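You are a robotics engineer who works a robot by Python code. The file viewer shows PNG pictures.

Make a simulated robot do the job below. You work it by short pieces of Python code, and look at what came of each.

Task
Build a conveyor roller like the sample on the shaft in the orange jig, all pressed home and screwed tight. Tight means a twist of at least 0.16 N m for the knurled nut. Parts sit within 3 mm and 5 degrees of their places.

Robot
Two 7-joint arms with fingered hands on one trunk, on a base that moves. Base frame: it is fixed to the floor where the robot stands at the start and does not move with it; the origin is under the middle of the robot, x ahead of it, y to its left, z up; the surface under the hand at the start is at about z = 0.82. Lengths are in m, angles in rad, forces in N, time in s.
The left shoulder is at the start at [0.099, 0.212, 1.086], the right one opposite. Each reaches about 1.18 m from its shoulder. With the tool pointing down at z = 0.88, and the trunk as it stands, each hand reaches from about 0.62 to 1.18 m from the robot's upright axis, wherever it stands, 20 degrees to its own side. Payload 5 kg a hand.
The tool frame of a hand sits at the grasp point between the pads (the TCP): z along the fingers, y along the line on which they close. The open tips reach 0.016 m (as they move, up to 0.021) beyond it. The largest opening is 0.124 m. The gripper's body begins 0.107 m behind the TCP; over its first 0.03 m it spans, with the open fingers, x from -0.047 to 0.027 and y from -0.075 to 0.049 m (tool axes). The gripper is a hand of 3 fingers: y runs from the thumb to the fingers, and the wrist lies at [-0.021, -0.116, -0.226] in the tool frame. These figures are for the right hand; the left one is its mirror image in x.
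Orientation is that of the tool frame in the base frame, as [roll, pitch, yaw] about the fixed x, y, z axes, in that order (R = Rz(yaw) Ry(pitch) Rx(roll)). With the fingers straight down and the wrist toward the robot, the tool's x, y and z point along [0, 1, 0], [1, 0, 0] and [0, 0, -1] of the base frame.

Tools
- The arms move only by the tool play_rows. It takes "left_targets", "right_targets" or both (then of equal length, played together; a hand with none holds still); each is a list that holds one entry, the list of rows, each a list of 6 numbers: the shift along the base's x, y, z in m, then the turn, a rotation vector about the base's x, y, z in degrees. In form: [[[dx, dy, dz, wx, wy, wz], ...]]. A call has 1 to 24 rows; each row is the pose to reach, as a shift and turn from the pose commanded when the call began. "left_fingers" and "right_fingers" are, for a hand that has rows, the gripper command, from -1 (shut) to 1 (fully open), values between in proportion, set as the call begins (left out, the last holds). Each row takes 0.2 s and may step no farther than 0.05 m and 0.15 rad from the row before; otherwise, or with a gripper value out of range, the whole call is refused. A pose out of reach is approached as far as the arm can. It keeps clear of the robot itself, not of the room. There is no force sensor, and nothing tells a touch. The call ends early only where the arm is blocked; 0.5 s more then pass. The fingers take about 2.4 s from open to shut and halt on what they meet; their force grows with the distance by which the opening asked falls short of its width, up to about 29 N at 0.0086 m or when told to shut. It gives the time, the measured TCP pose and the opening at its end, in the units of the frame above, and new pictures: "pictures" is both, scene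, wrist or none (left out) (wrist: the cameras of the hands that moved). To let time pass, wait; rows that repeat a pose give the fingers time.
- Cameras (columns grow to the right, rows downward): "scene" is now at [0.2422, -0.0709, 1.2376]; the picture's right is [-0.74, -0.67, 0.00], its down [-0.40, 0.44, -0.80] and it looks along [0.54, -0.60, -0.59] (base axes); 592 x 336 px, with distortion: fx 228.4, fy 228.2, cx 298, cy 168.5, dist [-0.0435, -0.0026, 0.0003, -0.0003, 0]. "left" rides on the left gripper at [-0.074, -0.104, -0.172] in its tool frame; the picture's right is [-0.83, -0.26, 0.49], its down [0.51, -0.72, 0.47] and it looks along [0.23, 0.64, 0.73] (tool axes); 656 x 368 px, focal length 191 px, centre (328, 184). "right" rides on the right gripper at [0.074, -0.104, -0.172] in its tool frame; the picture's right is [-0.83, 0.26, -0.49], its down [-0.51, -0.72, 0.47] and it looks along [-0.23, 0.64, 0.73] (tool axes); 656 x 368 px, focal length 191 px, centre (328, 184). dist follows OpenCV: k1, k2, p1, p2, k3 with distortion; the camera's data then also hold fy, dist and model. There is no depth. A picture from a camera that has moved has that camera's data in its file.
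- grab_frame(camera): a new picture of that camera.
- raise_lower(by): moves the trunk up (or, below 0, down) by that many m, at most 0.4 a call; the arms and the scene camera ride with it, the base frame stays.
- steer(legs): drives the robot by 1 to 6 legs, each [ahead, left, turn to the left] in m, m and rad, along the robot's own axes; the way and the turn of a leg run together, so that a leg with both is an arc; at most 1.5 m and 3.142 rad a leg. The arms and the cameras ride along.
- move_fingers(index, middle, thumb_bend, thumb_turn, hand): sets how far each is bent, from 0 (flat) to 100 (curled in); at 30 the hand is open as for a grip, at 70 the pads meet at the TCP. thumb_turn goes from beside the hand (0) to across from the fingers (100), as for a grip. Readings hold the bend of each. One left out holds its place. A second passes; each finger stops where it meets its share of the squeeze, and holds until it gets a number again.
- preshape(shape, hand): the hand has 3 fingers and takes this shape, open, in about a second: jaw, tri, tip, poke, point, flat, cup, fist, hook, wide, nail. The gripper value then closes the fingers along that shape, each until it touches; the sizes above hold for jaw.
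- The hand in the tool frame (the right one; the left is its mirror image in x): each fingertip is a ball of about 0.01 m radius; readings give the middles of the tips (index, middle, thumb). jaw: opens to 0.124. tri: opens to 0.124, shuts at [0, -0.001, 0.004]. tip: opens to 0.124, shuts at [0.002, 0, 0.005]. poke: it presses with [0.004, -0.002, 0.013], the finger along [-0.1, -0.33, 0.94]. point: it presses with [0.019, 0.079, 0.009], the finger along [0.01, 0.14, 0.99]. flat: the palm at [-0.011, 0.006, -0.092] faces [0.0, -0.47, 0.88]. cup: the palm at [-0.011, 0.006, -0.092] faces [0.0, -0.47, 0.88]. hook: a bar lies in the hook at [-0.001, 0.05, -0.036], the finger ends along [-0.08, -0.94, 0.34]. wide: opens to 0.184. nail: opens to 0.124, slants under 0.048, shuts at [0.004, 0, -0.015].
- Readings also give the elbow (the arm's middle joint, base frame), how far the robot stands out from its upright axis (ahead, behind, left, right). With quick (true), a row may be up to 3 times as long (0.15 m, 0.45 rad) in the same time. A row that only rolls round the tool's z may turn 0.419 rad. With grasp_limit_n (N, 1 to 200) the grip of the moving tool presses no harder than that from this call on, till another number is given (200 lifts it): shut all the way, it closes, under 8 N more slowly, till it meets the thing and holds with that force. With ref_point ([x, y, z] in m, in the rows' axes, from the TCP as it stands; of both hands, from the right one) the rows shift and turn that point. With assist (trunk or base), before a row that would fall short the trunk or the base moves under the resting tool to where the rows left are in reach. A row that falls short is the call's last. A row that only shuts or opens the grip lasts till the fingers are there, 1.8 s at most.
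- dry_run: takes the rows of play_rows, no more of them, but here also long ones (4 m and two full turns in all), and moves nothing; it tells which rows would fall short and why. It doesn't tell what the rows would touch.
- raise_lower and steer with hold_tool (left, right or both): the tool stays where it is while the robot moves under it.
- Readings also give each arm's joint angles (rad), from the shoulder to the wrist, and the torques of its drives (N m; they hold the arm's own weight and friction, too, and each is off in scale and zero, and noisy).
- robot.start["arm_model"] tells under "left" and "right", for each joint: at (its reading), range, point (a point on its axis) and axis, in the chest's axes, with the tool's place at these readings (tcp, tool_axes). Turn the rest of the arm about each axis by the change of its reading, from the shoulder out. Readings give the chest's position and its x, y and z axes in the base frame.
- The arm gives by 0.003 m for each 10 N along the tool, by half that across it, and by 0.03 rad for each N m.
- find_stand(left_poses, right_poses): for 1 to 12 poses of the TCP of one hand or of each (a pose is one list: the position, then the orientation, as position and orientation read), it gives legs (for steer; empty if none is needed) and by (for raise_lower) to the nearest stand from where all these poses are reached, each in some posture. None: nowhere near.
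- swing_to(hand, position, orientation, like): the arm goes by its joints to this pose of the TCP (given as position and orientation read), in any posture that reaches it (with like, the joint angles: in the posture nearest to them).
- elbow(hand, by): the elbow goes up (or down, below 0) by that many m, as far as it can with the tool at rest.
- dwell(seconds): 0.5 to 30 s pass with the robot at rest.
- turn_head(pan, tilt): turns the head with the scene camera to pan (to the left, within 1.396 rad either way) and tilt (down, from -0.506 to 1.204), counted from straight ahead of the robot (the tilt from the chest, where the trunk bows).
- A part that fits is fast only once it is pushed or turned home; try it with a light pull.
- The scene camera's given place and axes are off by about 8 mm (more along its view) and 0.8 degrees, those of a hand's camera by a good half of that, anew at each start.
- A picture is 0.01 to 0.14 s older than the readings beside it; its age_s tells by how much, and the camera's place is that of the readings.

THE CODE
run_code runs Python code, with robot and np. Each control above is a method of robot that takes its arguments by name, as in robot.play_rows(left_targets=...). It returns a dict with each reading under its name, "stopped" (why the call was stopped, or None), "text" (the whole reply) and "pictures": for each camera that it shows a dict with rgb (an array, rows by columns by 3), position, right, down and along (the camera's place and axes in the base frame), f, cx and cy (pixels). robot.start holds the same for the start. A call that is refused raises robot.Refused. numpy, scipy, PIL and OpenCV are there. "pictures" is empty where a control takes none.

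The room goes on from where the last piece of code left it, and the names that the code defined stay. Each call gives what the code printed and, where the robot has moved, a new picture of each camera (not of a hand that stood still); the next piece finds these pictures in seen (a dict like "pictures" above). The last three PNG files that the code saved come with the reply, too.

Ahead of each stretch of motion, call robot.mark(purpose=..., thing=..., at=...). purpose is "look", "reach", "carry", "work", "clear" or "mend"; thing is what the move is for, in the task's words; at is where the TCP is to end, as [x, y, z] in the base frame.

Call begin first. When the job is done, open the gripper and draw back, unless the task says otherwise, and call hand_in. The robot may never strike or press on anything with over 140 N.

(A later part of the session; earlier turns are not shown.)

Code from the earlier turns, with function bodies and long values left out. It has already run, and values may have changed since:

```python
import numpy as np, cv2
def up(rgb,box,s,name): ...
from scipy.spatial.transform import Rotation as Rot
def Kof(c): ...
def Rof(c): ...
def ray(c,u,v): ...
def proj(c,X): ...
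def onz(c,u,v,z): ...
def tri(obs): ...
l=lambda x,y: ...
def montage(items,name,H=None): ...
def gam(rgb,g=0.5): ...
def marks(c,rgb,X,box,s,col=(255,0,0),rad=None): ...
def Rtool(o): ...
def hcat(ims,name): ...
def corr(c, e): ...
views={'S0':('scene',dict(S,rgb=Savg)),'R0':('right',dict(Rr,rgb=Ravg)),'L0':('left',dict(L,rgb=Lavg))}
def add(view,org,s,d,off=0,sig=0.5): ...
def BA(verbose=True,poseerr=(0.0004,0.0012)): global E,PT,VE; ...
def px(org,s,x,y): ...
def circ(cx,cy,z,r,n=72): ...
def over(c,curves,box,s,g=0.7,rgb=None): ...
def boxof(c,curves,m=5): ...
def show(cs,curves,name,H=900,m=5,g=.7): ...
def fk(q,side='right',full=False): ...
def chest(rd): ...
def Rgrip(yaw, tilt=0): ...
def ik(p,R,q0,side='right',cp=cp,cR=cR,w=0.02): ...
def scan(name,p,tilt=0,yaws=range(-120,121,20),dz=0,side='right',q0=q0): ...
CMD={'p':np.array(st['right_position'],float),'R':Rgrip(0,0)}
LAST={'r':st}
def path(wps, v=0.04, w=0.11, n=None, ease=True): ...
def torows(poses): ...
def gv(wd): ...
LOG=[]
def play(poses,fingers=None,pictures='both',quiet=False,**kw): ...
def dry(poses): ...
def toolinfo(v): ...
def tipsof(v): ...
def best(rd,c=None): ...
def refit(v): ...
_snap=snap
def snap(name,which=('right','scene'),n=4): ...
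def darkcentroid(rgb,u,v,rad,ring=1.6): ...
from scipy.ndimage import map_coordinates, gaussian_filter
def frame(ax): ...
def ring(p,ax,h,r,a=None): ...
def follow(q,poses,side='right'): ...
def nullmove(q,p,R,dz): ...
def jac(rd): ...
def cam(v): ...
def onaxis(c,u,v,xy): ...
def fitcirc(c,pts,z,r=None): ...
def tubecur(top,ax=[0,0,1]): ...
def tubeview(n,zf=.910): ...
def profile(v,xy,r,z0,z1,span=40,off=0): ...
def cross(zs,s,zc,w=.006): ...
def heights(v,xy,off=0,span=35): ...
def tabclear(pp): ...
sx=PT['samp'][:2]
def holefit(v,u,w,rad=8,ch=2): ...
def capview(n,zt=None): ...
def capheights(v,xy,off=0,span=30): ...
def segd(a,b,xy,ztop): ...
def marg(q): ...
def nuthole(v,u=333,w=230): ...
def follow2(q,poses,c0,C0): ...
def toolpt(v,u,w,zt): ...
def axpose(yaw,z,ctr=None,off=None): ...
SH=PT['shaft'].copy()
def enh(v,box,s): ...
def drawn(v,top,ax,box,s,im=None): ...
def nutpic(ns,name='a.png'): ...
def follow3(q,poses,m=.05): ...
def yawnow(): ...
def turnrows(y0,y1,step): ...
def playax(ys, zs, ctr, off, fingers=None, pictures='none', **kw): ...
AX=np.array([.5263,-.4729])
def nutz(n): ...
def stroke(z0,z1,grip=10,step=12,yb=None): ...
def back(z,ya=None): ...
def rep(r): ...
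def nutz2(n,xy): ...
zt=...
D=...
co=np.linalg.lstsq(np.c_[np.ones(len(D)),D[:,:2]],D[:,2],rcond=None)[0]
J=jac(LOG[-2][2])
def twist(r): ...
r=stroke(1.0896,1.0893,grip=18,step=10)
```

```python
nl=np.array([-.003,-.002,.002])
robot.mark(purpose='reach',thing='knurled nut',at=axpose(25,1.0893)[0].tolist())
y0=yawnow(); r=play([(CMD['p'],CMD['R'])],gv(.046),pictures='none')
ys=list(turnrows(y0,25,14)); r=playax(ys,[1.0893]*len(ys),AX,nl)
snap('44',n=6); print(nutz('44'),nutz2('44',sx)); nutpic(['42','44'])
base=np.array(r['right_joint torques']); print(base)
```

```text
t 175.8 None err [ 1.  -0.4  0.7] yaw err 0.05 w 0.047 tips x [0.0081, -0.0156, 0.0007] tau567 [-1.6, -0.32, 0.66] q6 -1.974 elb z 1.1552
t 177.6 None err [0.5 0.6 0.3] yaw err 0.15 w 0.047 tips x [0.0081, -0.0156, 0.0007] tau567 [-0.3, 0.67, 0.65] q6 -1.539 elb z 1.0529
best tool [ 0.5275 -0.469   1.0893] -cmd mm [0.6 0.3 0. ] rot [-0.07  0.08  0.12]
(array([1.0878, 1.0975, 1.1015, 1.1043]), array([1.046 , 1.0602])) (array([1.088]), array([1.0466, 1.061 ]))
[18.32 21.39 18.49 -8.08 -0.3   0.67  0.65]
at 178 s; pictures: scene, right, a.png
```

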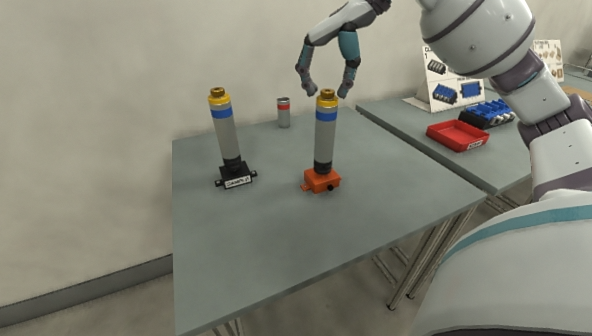

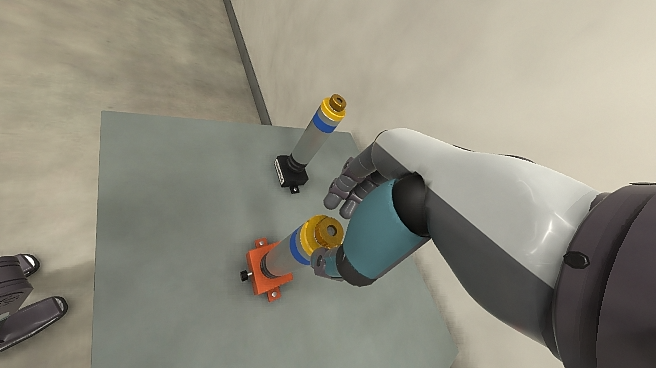

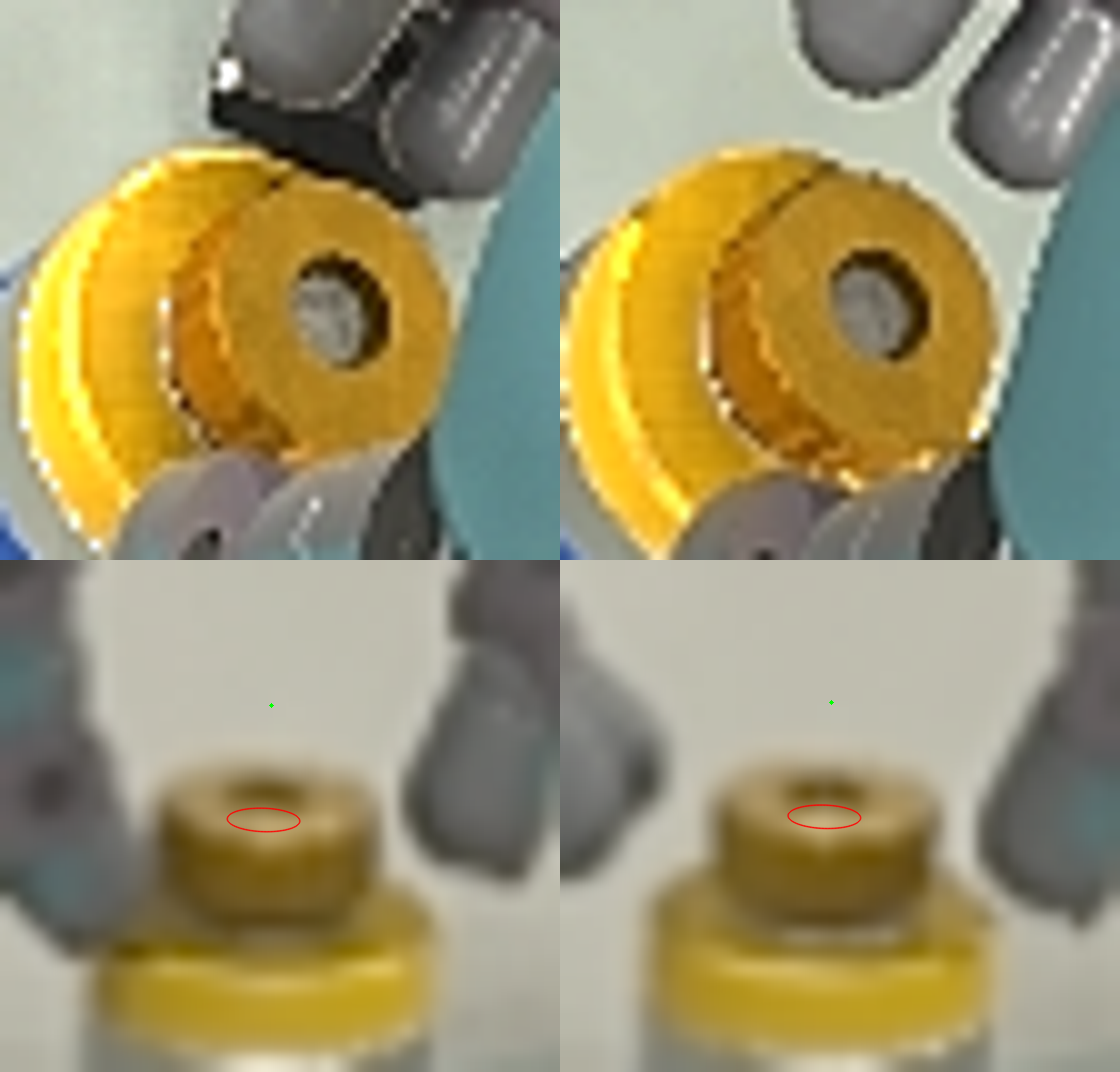

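```python
def wrench(r,base):
    J=jac(r); p,R=best(r); d=np.array([SH[0]-p[0],SH[1]-p[1],1.084-p[2]])
    Jv=J[:3]+np.cross(J[3:].T,d).T   # linear jacobian at the nut's axis
    A=np.vstack([Jv,J[3:]]).T; dt=np.array(r['right_joint torques'])-base
    W=1/np.array([1.2,1.0,1.0,.7,.12,.12,.07])
    Pm=np.diag([1/50,1/50,1/50,1/.12,1/.12,1/5.])
    M=np.vstack([A*W[:,None],Pm]); w=np.linalg.lstsq(M,np.r_[dt*W,np.zeros(6)],rcond=None)[0]
    return w,np.sqrt(np.diag(np.linalg.inv(M.T@M)))[5]
robot.mark(purpose='work',thing='knurled nut',at=axpose(10,1.0893)[0].tolist())
r=play([(CMD['p'],CMD['R'])],-1,grasp_limit_n=26,pictures='none'); print(wrench(r,base),r['right_fingertips']); snap('45',n=4)
r=playax([22,19,18],[1.0893]*3,AX,nl); print(wrench(r,base),r['right_fingertips']); snap('46',n=4)
hcat([enh('R45',(295,190,365,270),11),enh('R46',(295,190,365,270),11)],'a.png')
```

```text
t 179.1 None err [ 0.6  0.5 -0.8] yaw err -0.05 w 0.0232 tips x [0.0088, -0.0151, -0.0003] tau567 [-0.36, 0.83, 0.73] q6 -1.539 elb z 1.0529
(array([-0.1935, -0.4371,  2.2456,  0.0205,  0.0135, -0.0762]), np.float64(0.09974428023530513)) [[0.0088, 0.018, 0.0046], [-0.0151, 0.0169, 0.0048], [-0.0003, -0.0257, 0.0022]]
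best tool [ 0.5275 -0.4691  1.0884] -cmd mm [ 0.6  0.2 -0.9] rot [ 0.    0.26 -0.07]
t 180.2 None err [ 0.2  0.7 -0.3] yaw err 0.18 w 0.0207 tips x [0.0093, -0.0157, -0.0019] tau567 [-2.06, 0.78, 0.45] q6 -1.553 elb z 1.0557
(array([ 3.3324, -5.9204,  1.5739,  0.02  ,  0.0113, -0.0896]), np.float64(0.09997458898011104)) [[0.0093, 0.0169, 0.0038], [-0.0157, 0.017, 0.0051], [-0.0019, -0.0245, 0.0028]]
best tool [ 0.5272 -0.4683  1.0891] -cmd mm [-0.   1.2 -0.2] rot [-0.2  -0.07  0.2 ]
at 180 s; pictures: scene, right, a.png
```

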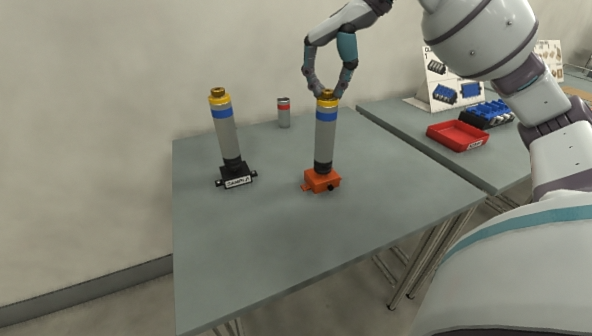

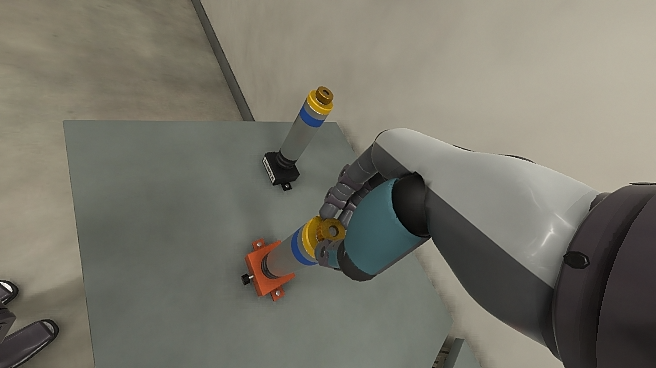

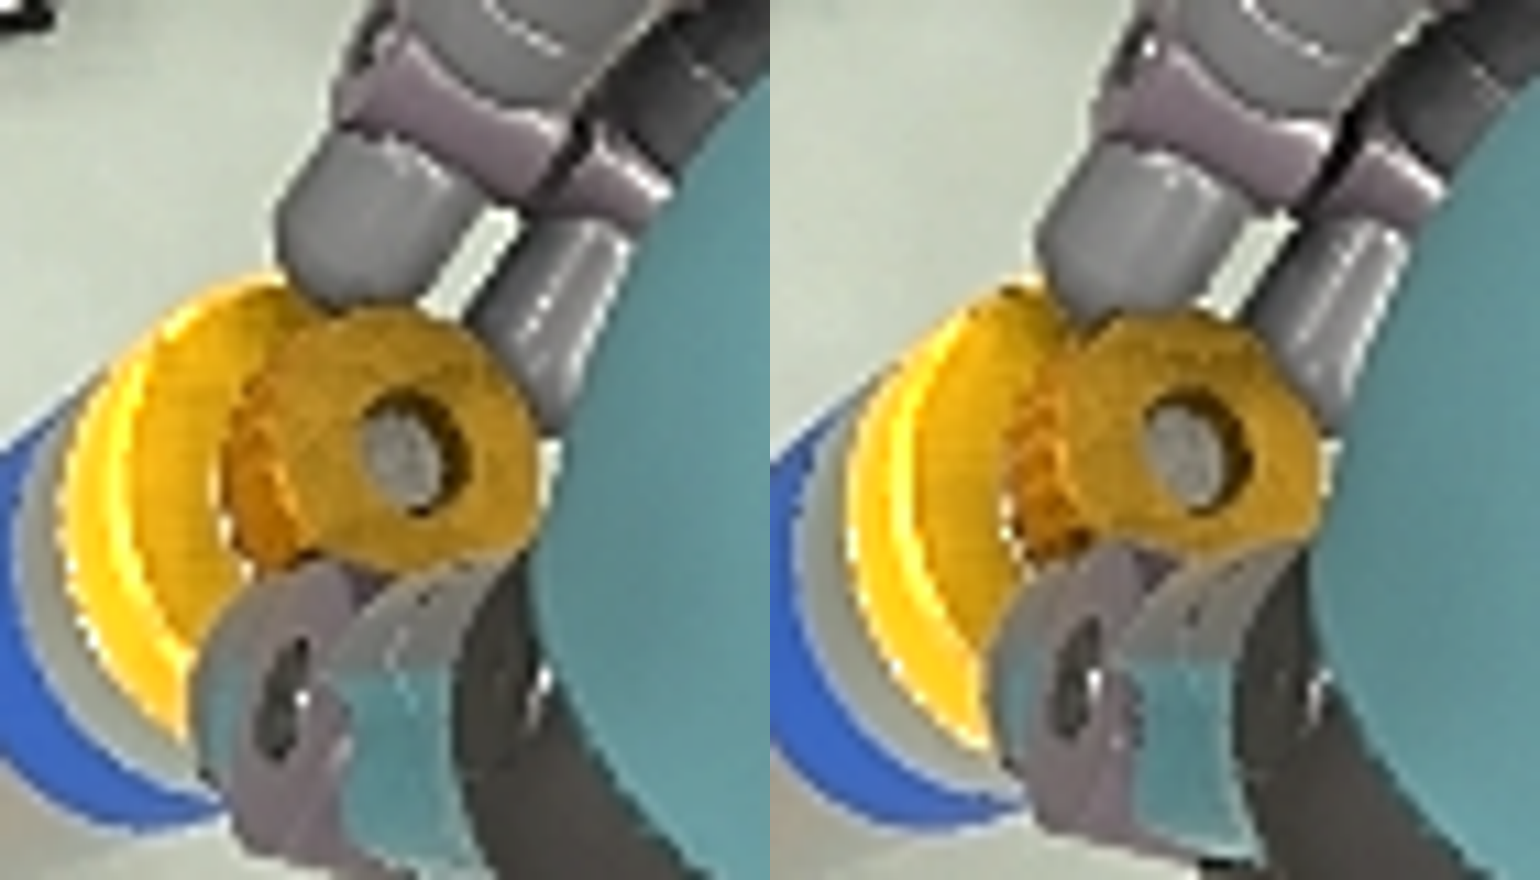

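```python
for k in range(3):
    y0=yawnow()
    r=playax([y0-3,y0-6,y0-7],[1.0893]*3,AX,nl); w,sd=wrench(r,base); print(round(yawnow()),w,r['right_fingertips'],r['right_bend']); snap(str(47+k),n=4)
    if w[5]<-.33 or np.linalg.norm(w[:2])>18: break
hcat([enh('R'+str(n),(295,190,365,270),8) for n in range(47,48+k)],'a.png')
```

```text
t 181.2 None err [0.7 2.7 0. ] yaw err 0.42 w 0.0201 tips x [0.0097, -0.0163, 0.0004] tau567 [-2.83, 0.38, 0.34] q6 -1.571 elb z 1.053
11 [ 3.3301 -9.1458  1.925   0.0177 -0.0069 -0.1425] [[0.0097, 0.0147, 0.0037], [-0.0163, 0.0175, 0.0048], [0.0004, -0.0234, 0.0031]] [67.0, 65.0, 60.0, 100.0]
best tool [ 0.5283 -0.4671  1.0893] -cmd mm [ 0.7  2.5 -0. ] rot [0.03 0.07 0.42]
t 182.3 None err [ 0.6  3.  -0.2] yaw err 0.26 w 0.0201 tips x [0.0097, -0.0168, 0.0003] tau567 [-3.1, 0.0, 0.41] q6 -1.599 elb z 1.0616
4 [  1.8959 -10.4155   3.6221  -0.0087  -0.0077  -0.2828] [[0.0097, 0.0147, 0.0037], [-0.0168, 0.0176, 0.0046], [0.0003, -0.0242, 0.0031]] [68.0, 65.0, 60.0, 100.0]
best tool [ 0.5285 -0.4668  1.0888] -cmd mm [ 0.5  3.  -0.5] rot [0.31 0.02 0.28]
t 183.3 None err [ 0.5  3.5 -0.1] yaw err 0.67 w 0.0201 tips x [0.0097, -0.0155, -0.0021] tau567 [-3.68, 0.12, 0.49] q6 -1.628 elb z 1.0572
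-3 [  4.1699 -11.6794   3.3115   0.0123  -0.0032  -0.3755] [[0.0097, 0.0147, 0.0037], [-0.0155, 0.0183, 0.0048], [-0.0021, -0.0241, 0.0017]] [68.0, 64.0, 60.0, 100.0]
best tool [ 0.5287 -0.4666  1.0891] -cmd mm [ 0.2  3.4 -0.2] rot [ 0.22 -0.02  0.67]
at 183 s; pictures: scene, right, a.png
```

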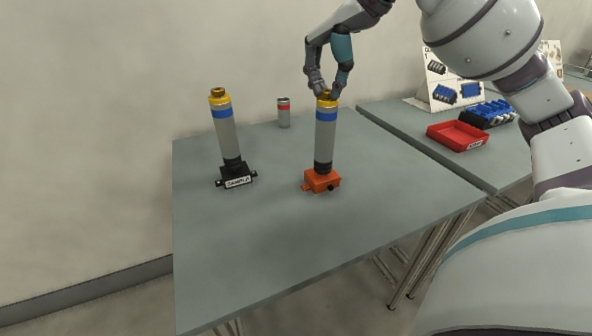

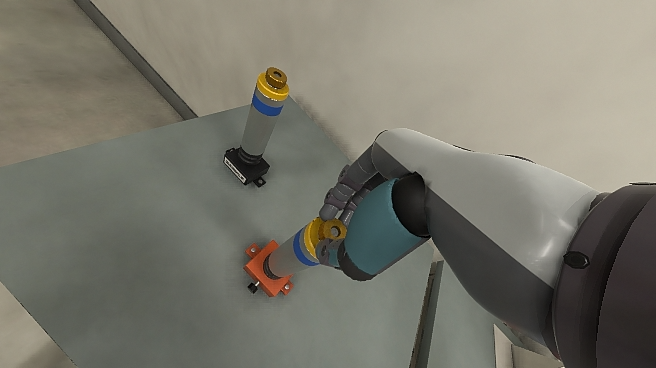

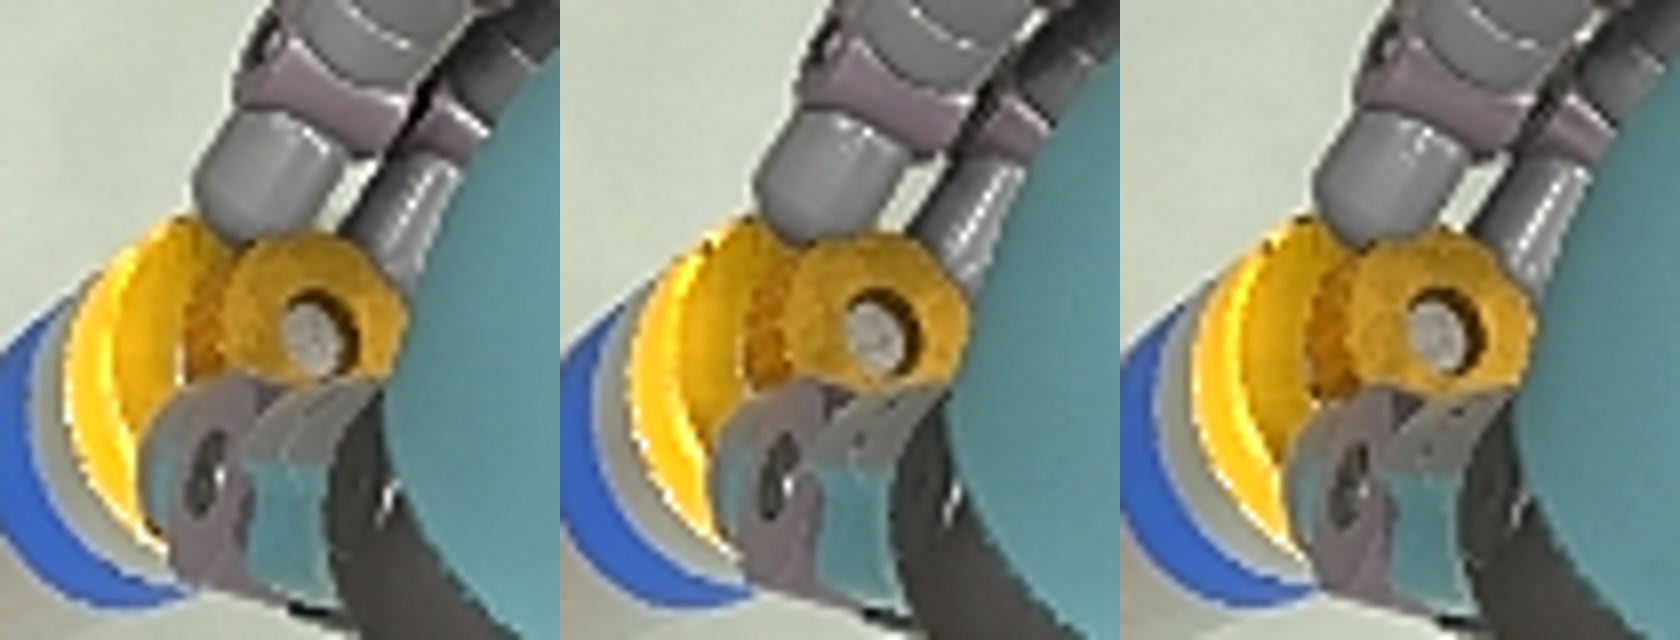

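```python
rA=LAST['r']; y0=yawnow()
rB=playax([y0-2.5,y0-5,y0-6],[1.0893]*3,AX,nl); print(wrench(rB,base),rB['right_fingertips']); snap('50',n=4)
robot.mark(purpose='clear',thing='knurled nut',at=[.47,-.56,1.2])
rC=play([(CMD['p'],CMD['R'])],gv(.052),pictures='none'); snap('51',n=6)
b2=np.array(rC['right_joint torques']); print(b2)
print('last',wrench(rB,b2)); print('before last',wrench(rA,b2*.8+base*.2))
print('yaw wind-up deg',np.degrees(Rot.from_matrix(views['R50'][1]['tR']@views['R51'][1]['tR'].T).as_rotvec()))
hcat([enh('R50',(295,190,365,270),10),enh('R51',(295,190,365,270),10)],'a.png')
```

```text
t 184.4 None err [ 0.8  2.4 -0.2] yaw err 0.71 w 0.0203 tips x [0.0094, -0.0145, -0.0027] tau567 [-4.0, -0.58, 0.52] q6 -1.66 elb z 1.0671
(array([  3.438 , -13.4851,   1.9563,  -0.038 ,  -0.0005,  -0.5303]), np.float64(0.09909889025670413)) [[0.0094, 0.0139, 0.0034], [-0.0145, 0.0182, 0.0053], [-0.0027, -0.0257, 0.0025]]
best tool [ 0.5294 -0.4683  1.0893] -cmd mm [0.7 2.  0. ] rot [ 0.08 -0.04  0.69]
t 186.0 None err [ 1.1 -0.9  0.1] yaw err 0.01 w 0.0529 tips x [0.0091, -0.0148, -0.0001] tau567 [-1.1, 0.45, 0.63] q6 -1.667 elb z 1.0709
best tool [ 0.5301 -0.4713  1.0895] -cmd mm [ 1.4 -1.   0.2] rot [ 0.04 -0.    0.  ]
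[ 18.25  20.9   18.52 -10.14  -1.1    0.45   0.63]
last (array([  2.1403, -10.3669,   1.9994,  -0.0738,  -0.017 ,  -0.4336]), np.float64(0.09909889025670413))
before last (array([ 3.2219, -9.2147,  3.314 , -0.017 , -0.0165, -0.2876]), np.float64(0.09921197039995518))
yaw wind-up deg [ 0.0388 -0.0431  0.6852]
at 186 s; pictures: scene, right, a.png
```

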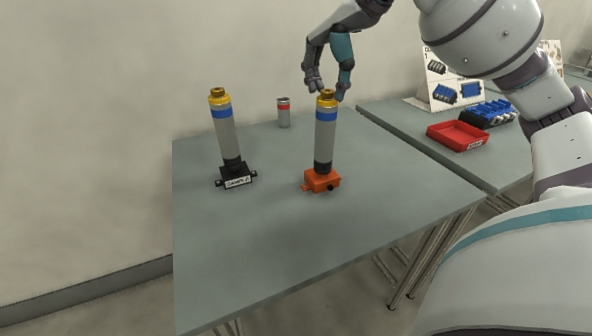

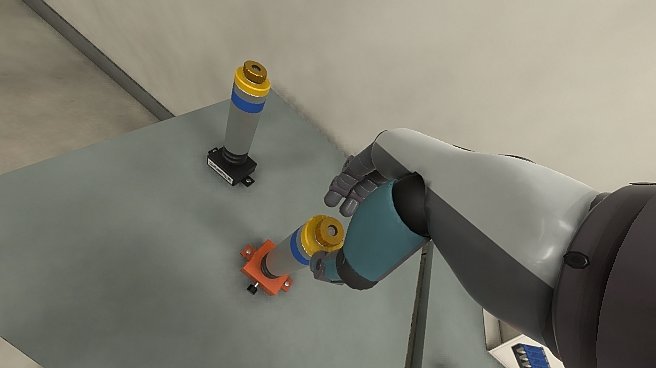

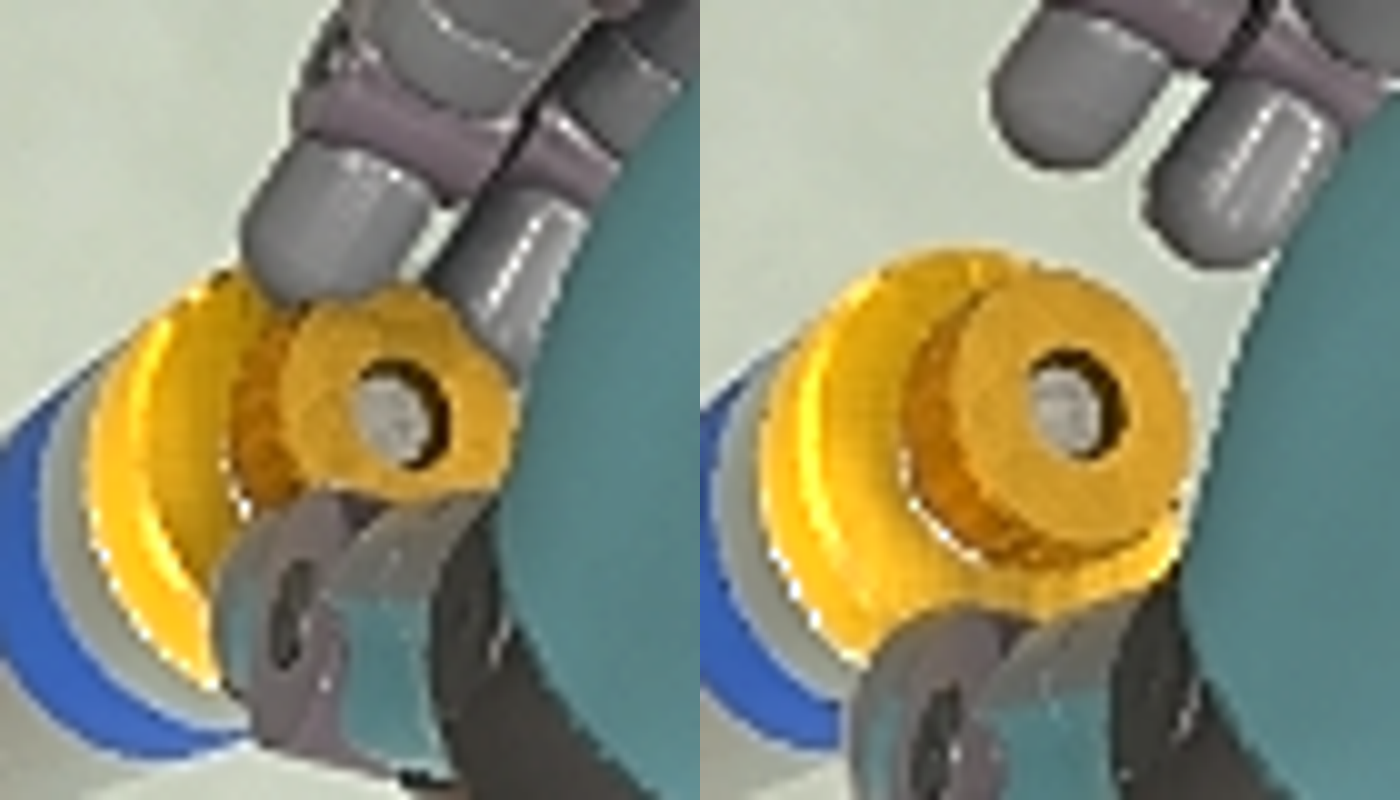

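```python
p0=CMD['p'].copy(); Rf=Rgrip(0,0)
robot.mark(purpose='clear',thing='knurled nut',at=[.54,-.60,1.19])
ps=path([(p0+[0,0,.05],CMD['R']),([.54,-.60,1.19],Rf)],v=.035)
r=play(ps,1.0); snap('52',n=8)
for v in ('S52','R52'):
    for nm,xy in (('sample',sx),('mine',SH[:2])): print(v,nm,heights(v,xy,span=25),capheights(v,xy,span=25))
print(nutz2('52',sx)[0],nutz2('52',SH[:2])[0])
montage([(views['S52'][1]['rgb'],(190,75,360,205),8)],'a.png')
c=cam('R52')
hcat([over(c,[],boxof(c,[circ(*xy,.82,.05),circ(*xy,1.09,.03)],4),7) for xy in (sx,SH[:2])],'b.png')
print('red tube moved px',proj(cam('S52'),PT['red'])-proj(cam('S0'),PT['red']))
```

```text
t 187.9 None err [ 1.4  0.2 -0.4] yaw err -0.19 w 0.1181 tips x [0.0082, -0.0161, -0.0001] tau567 [-0.43, 0.64, 0.62] q6 -1.726 elb z 1.1015
best tool [ 0.5413 -0.6     1.1894] -cmd mm [ 1.3 -0.  -0.6] rot [-0.01  0.16 -0.23]
S52 sample [0.9101 1.0281 1.0468] [1.0467 1.0611]
S52 mine [0.9085 1.0276 1.0461] [1.046  1.0602]
R52 sample [0.9106 1.0281 1.0465] [1.0464 1.0611]
R52 mine [0.9088 1.0279 1.0474] [1.0472 1.0605]
[1.0883] [1.0878]
red tube moved px [[0.0101 0.1322]]
at 188 s; pictures: scene, right, a.png, b.png
```

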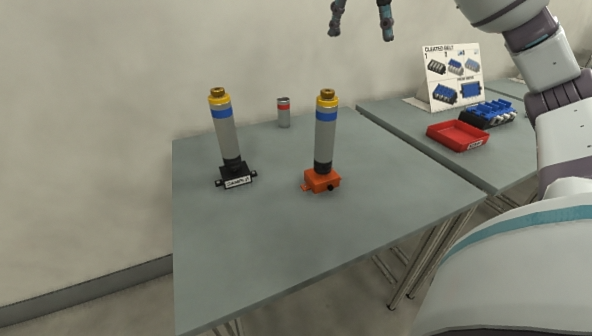

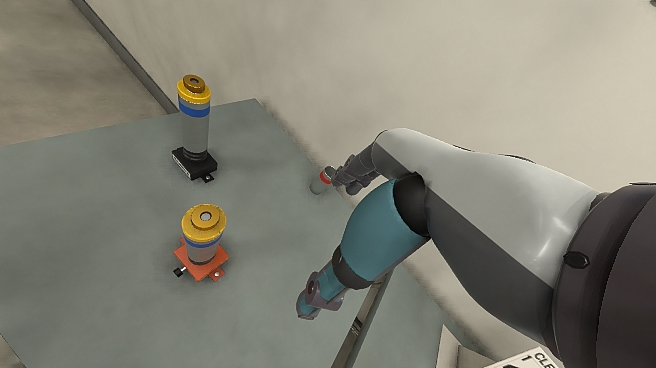

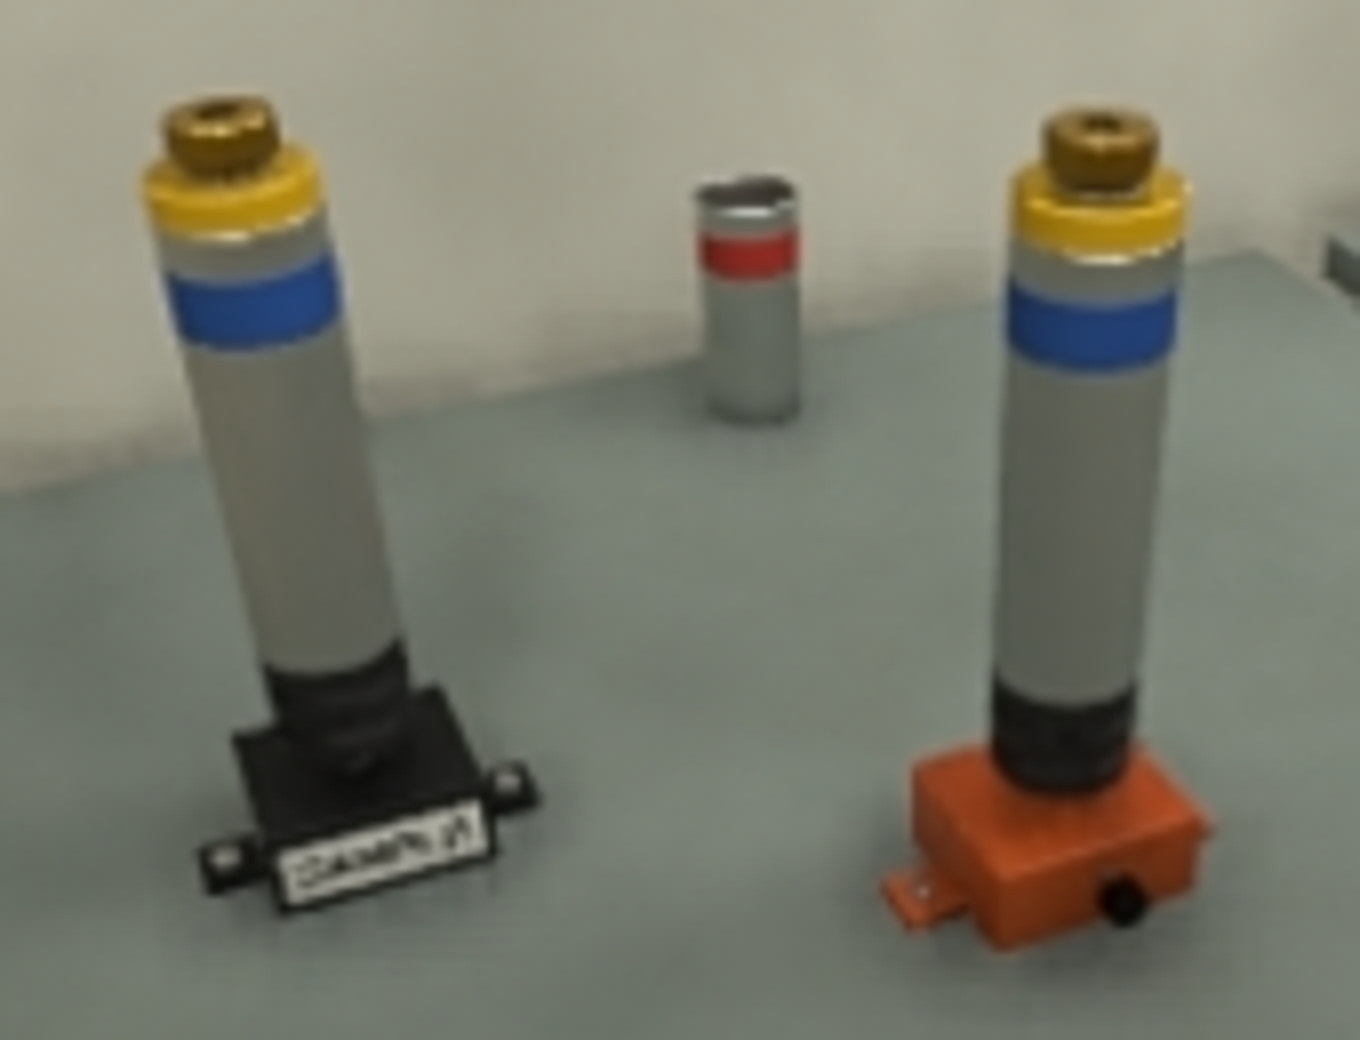

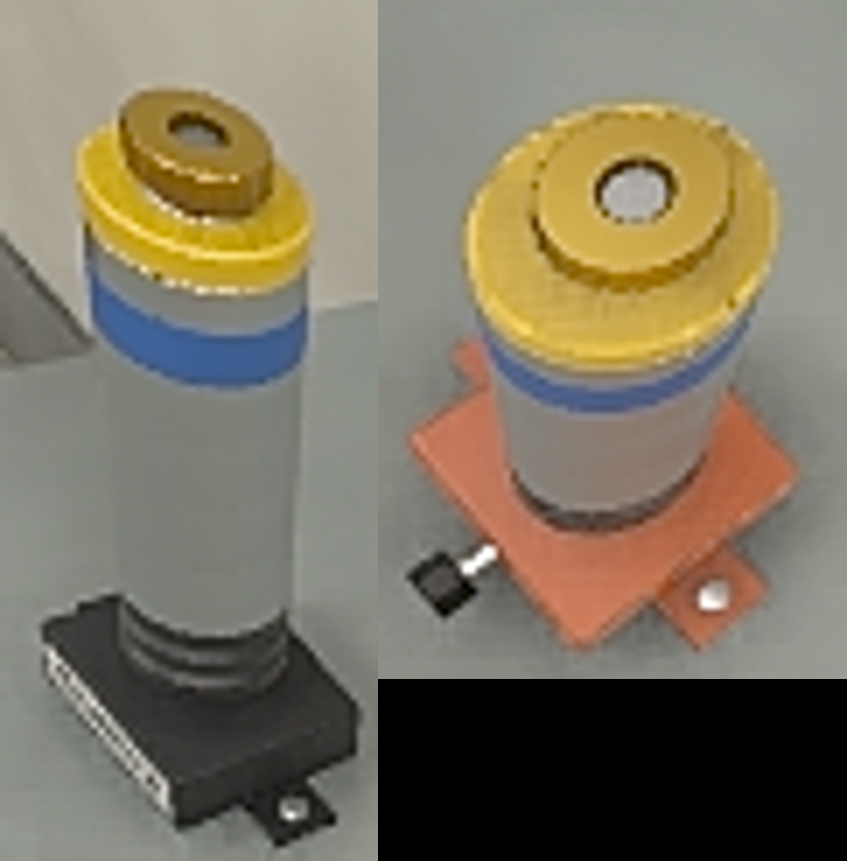

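Request:
hand_in()

```text
Handed in.
```

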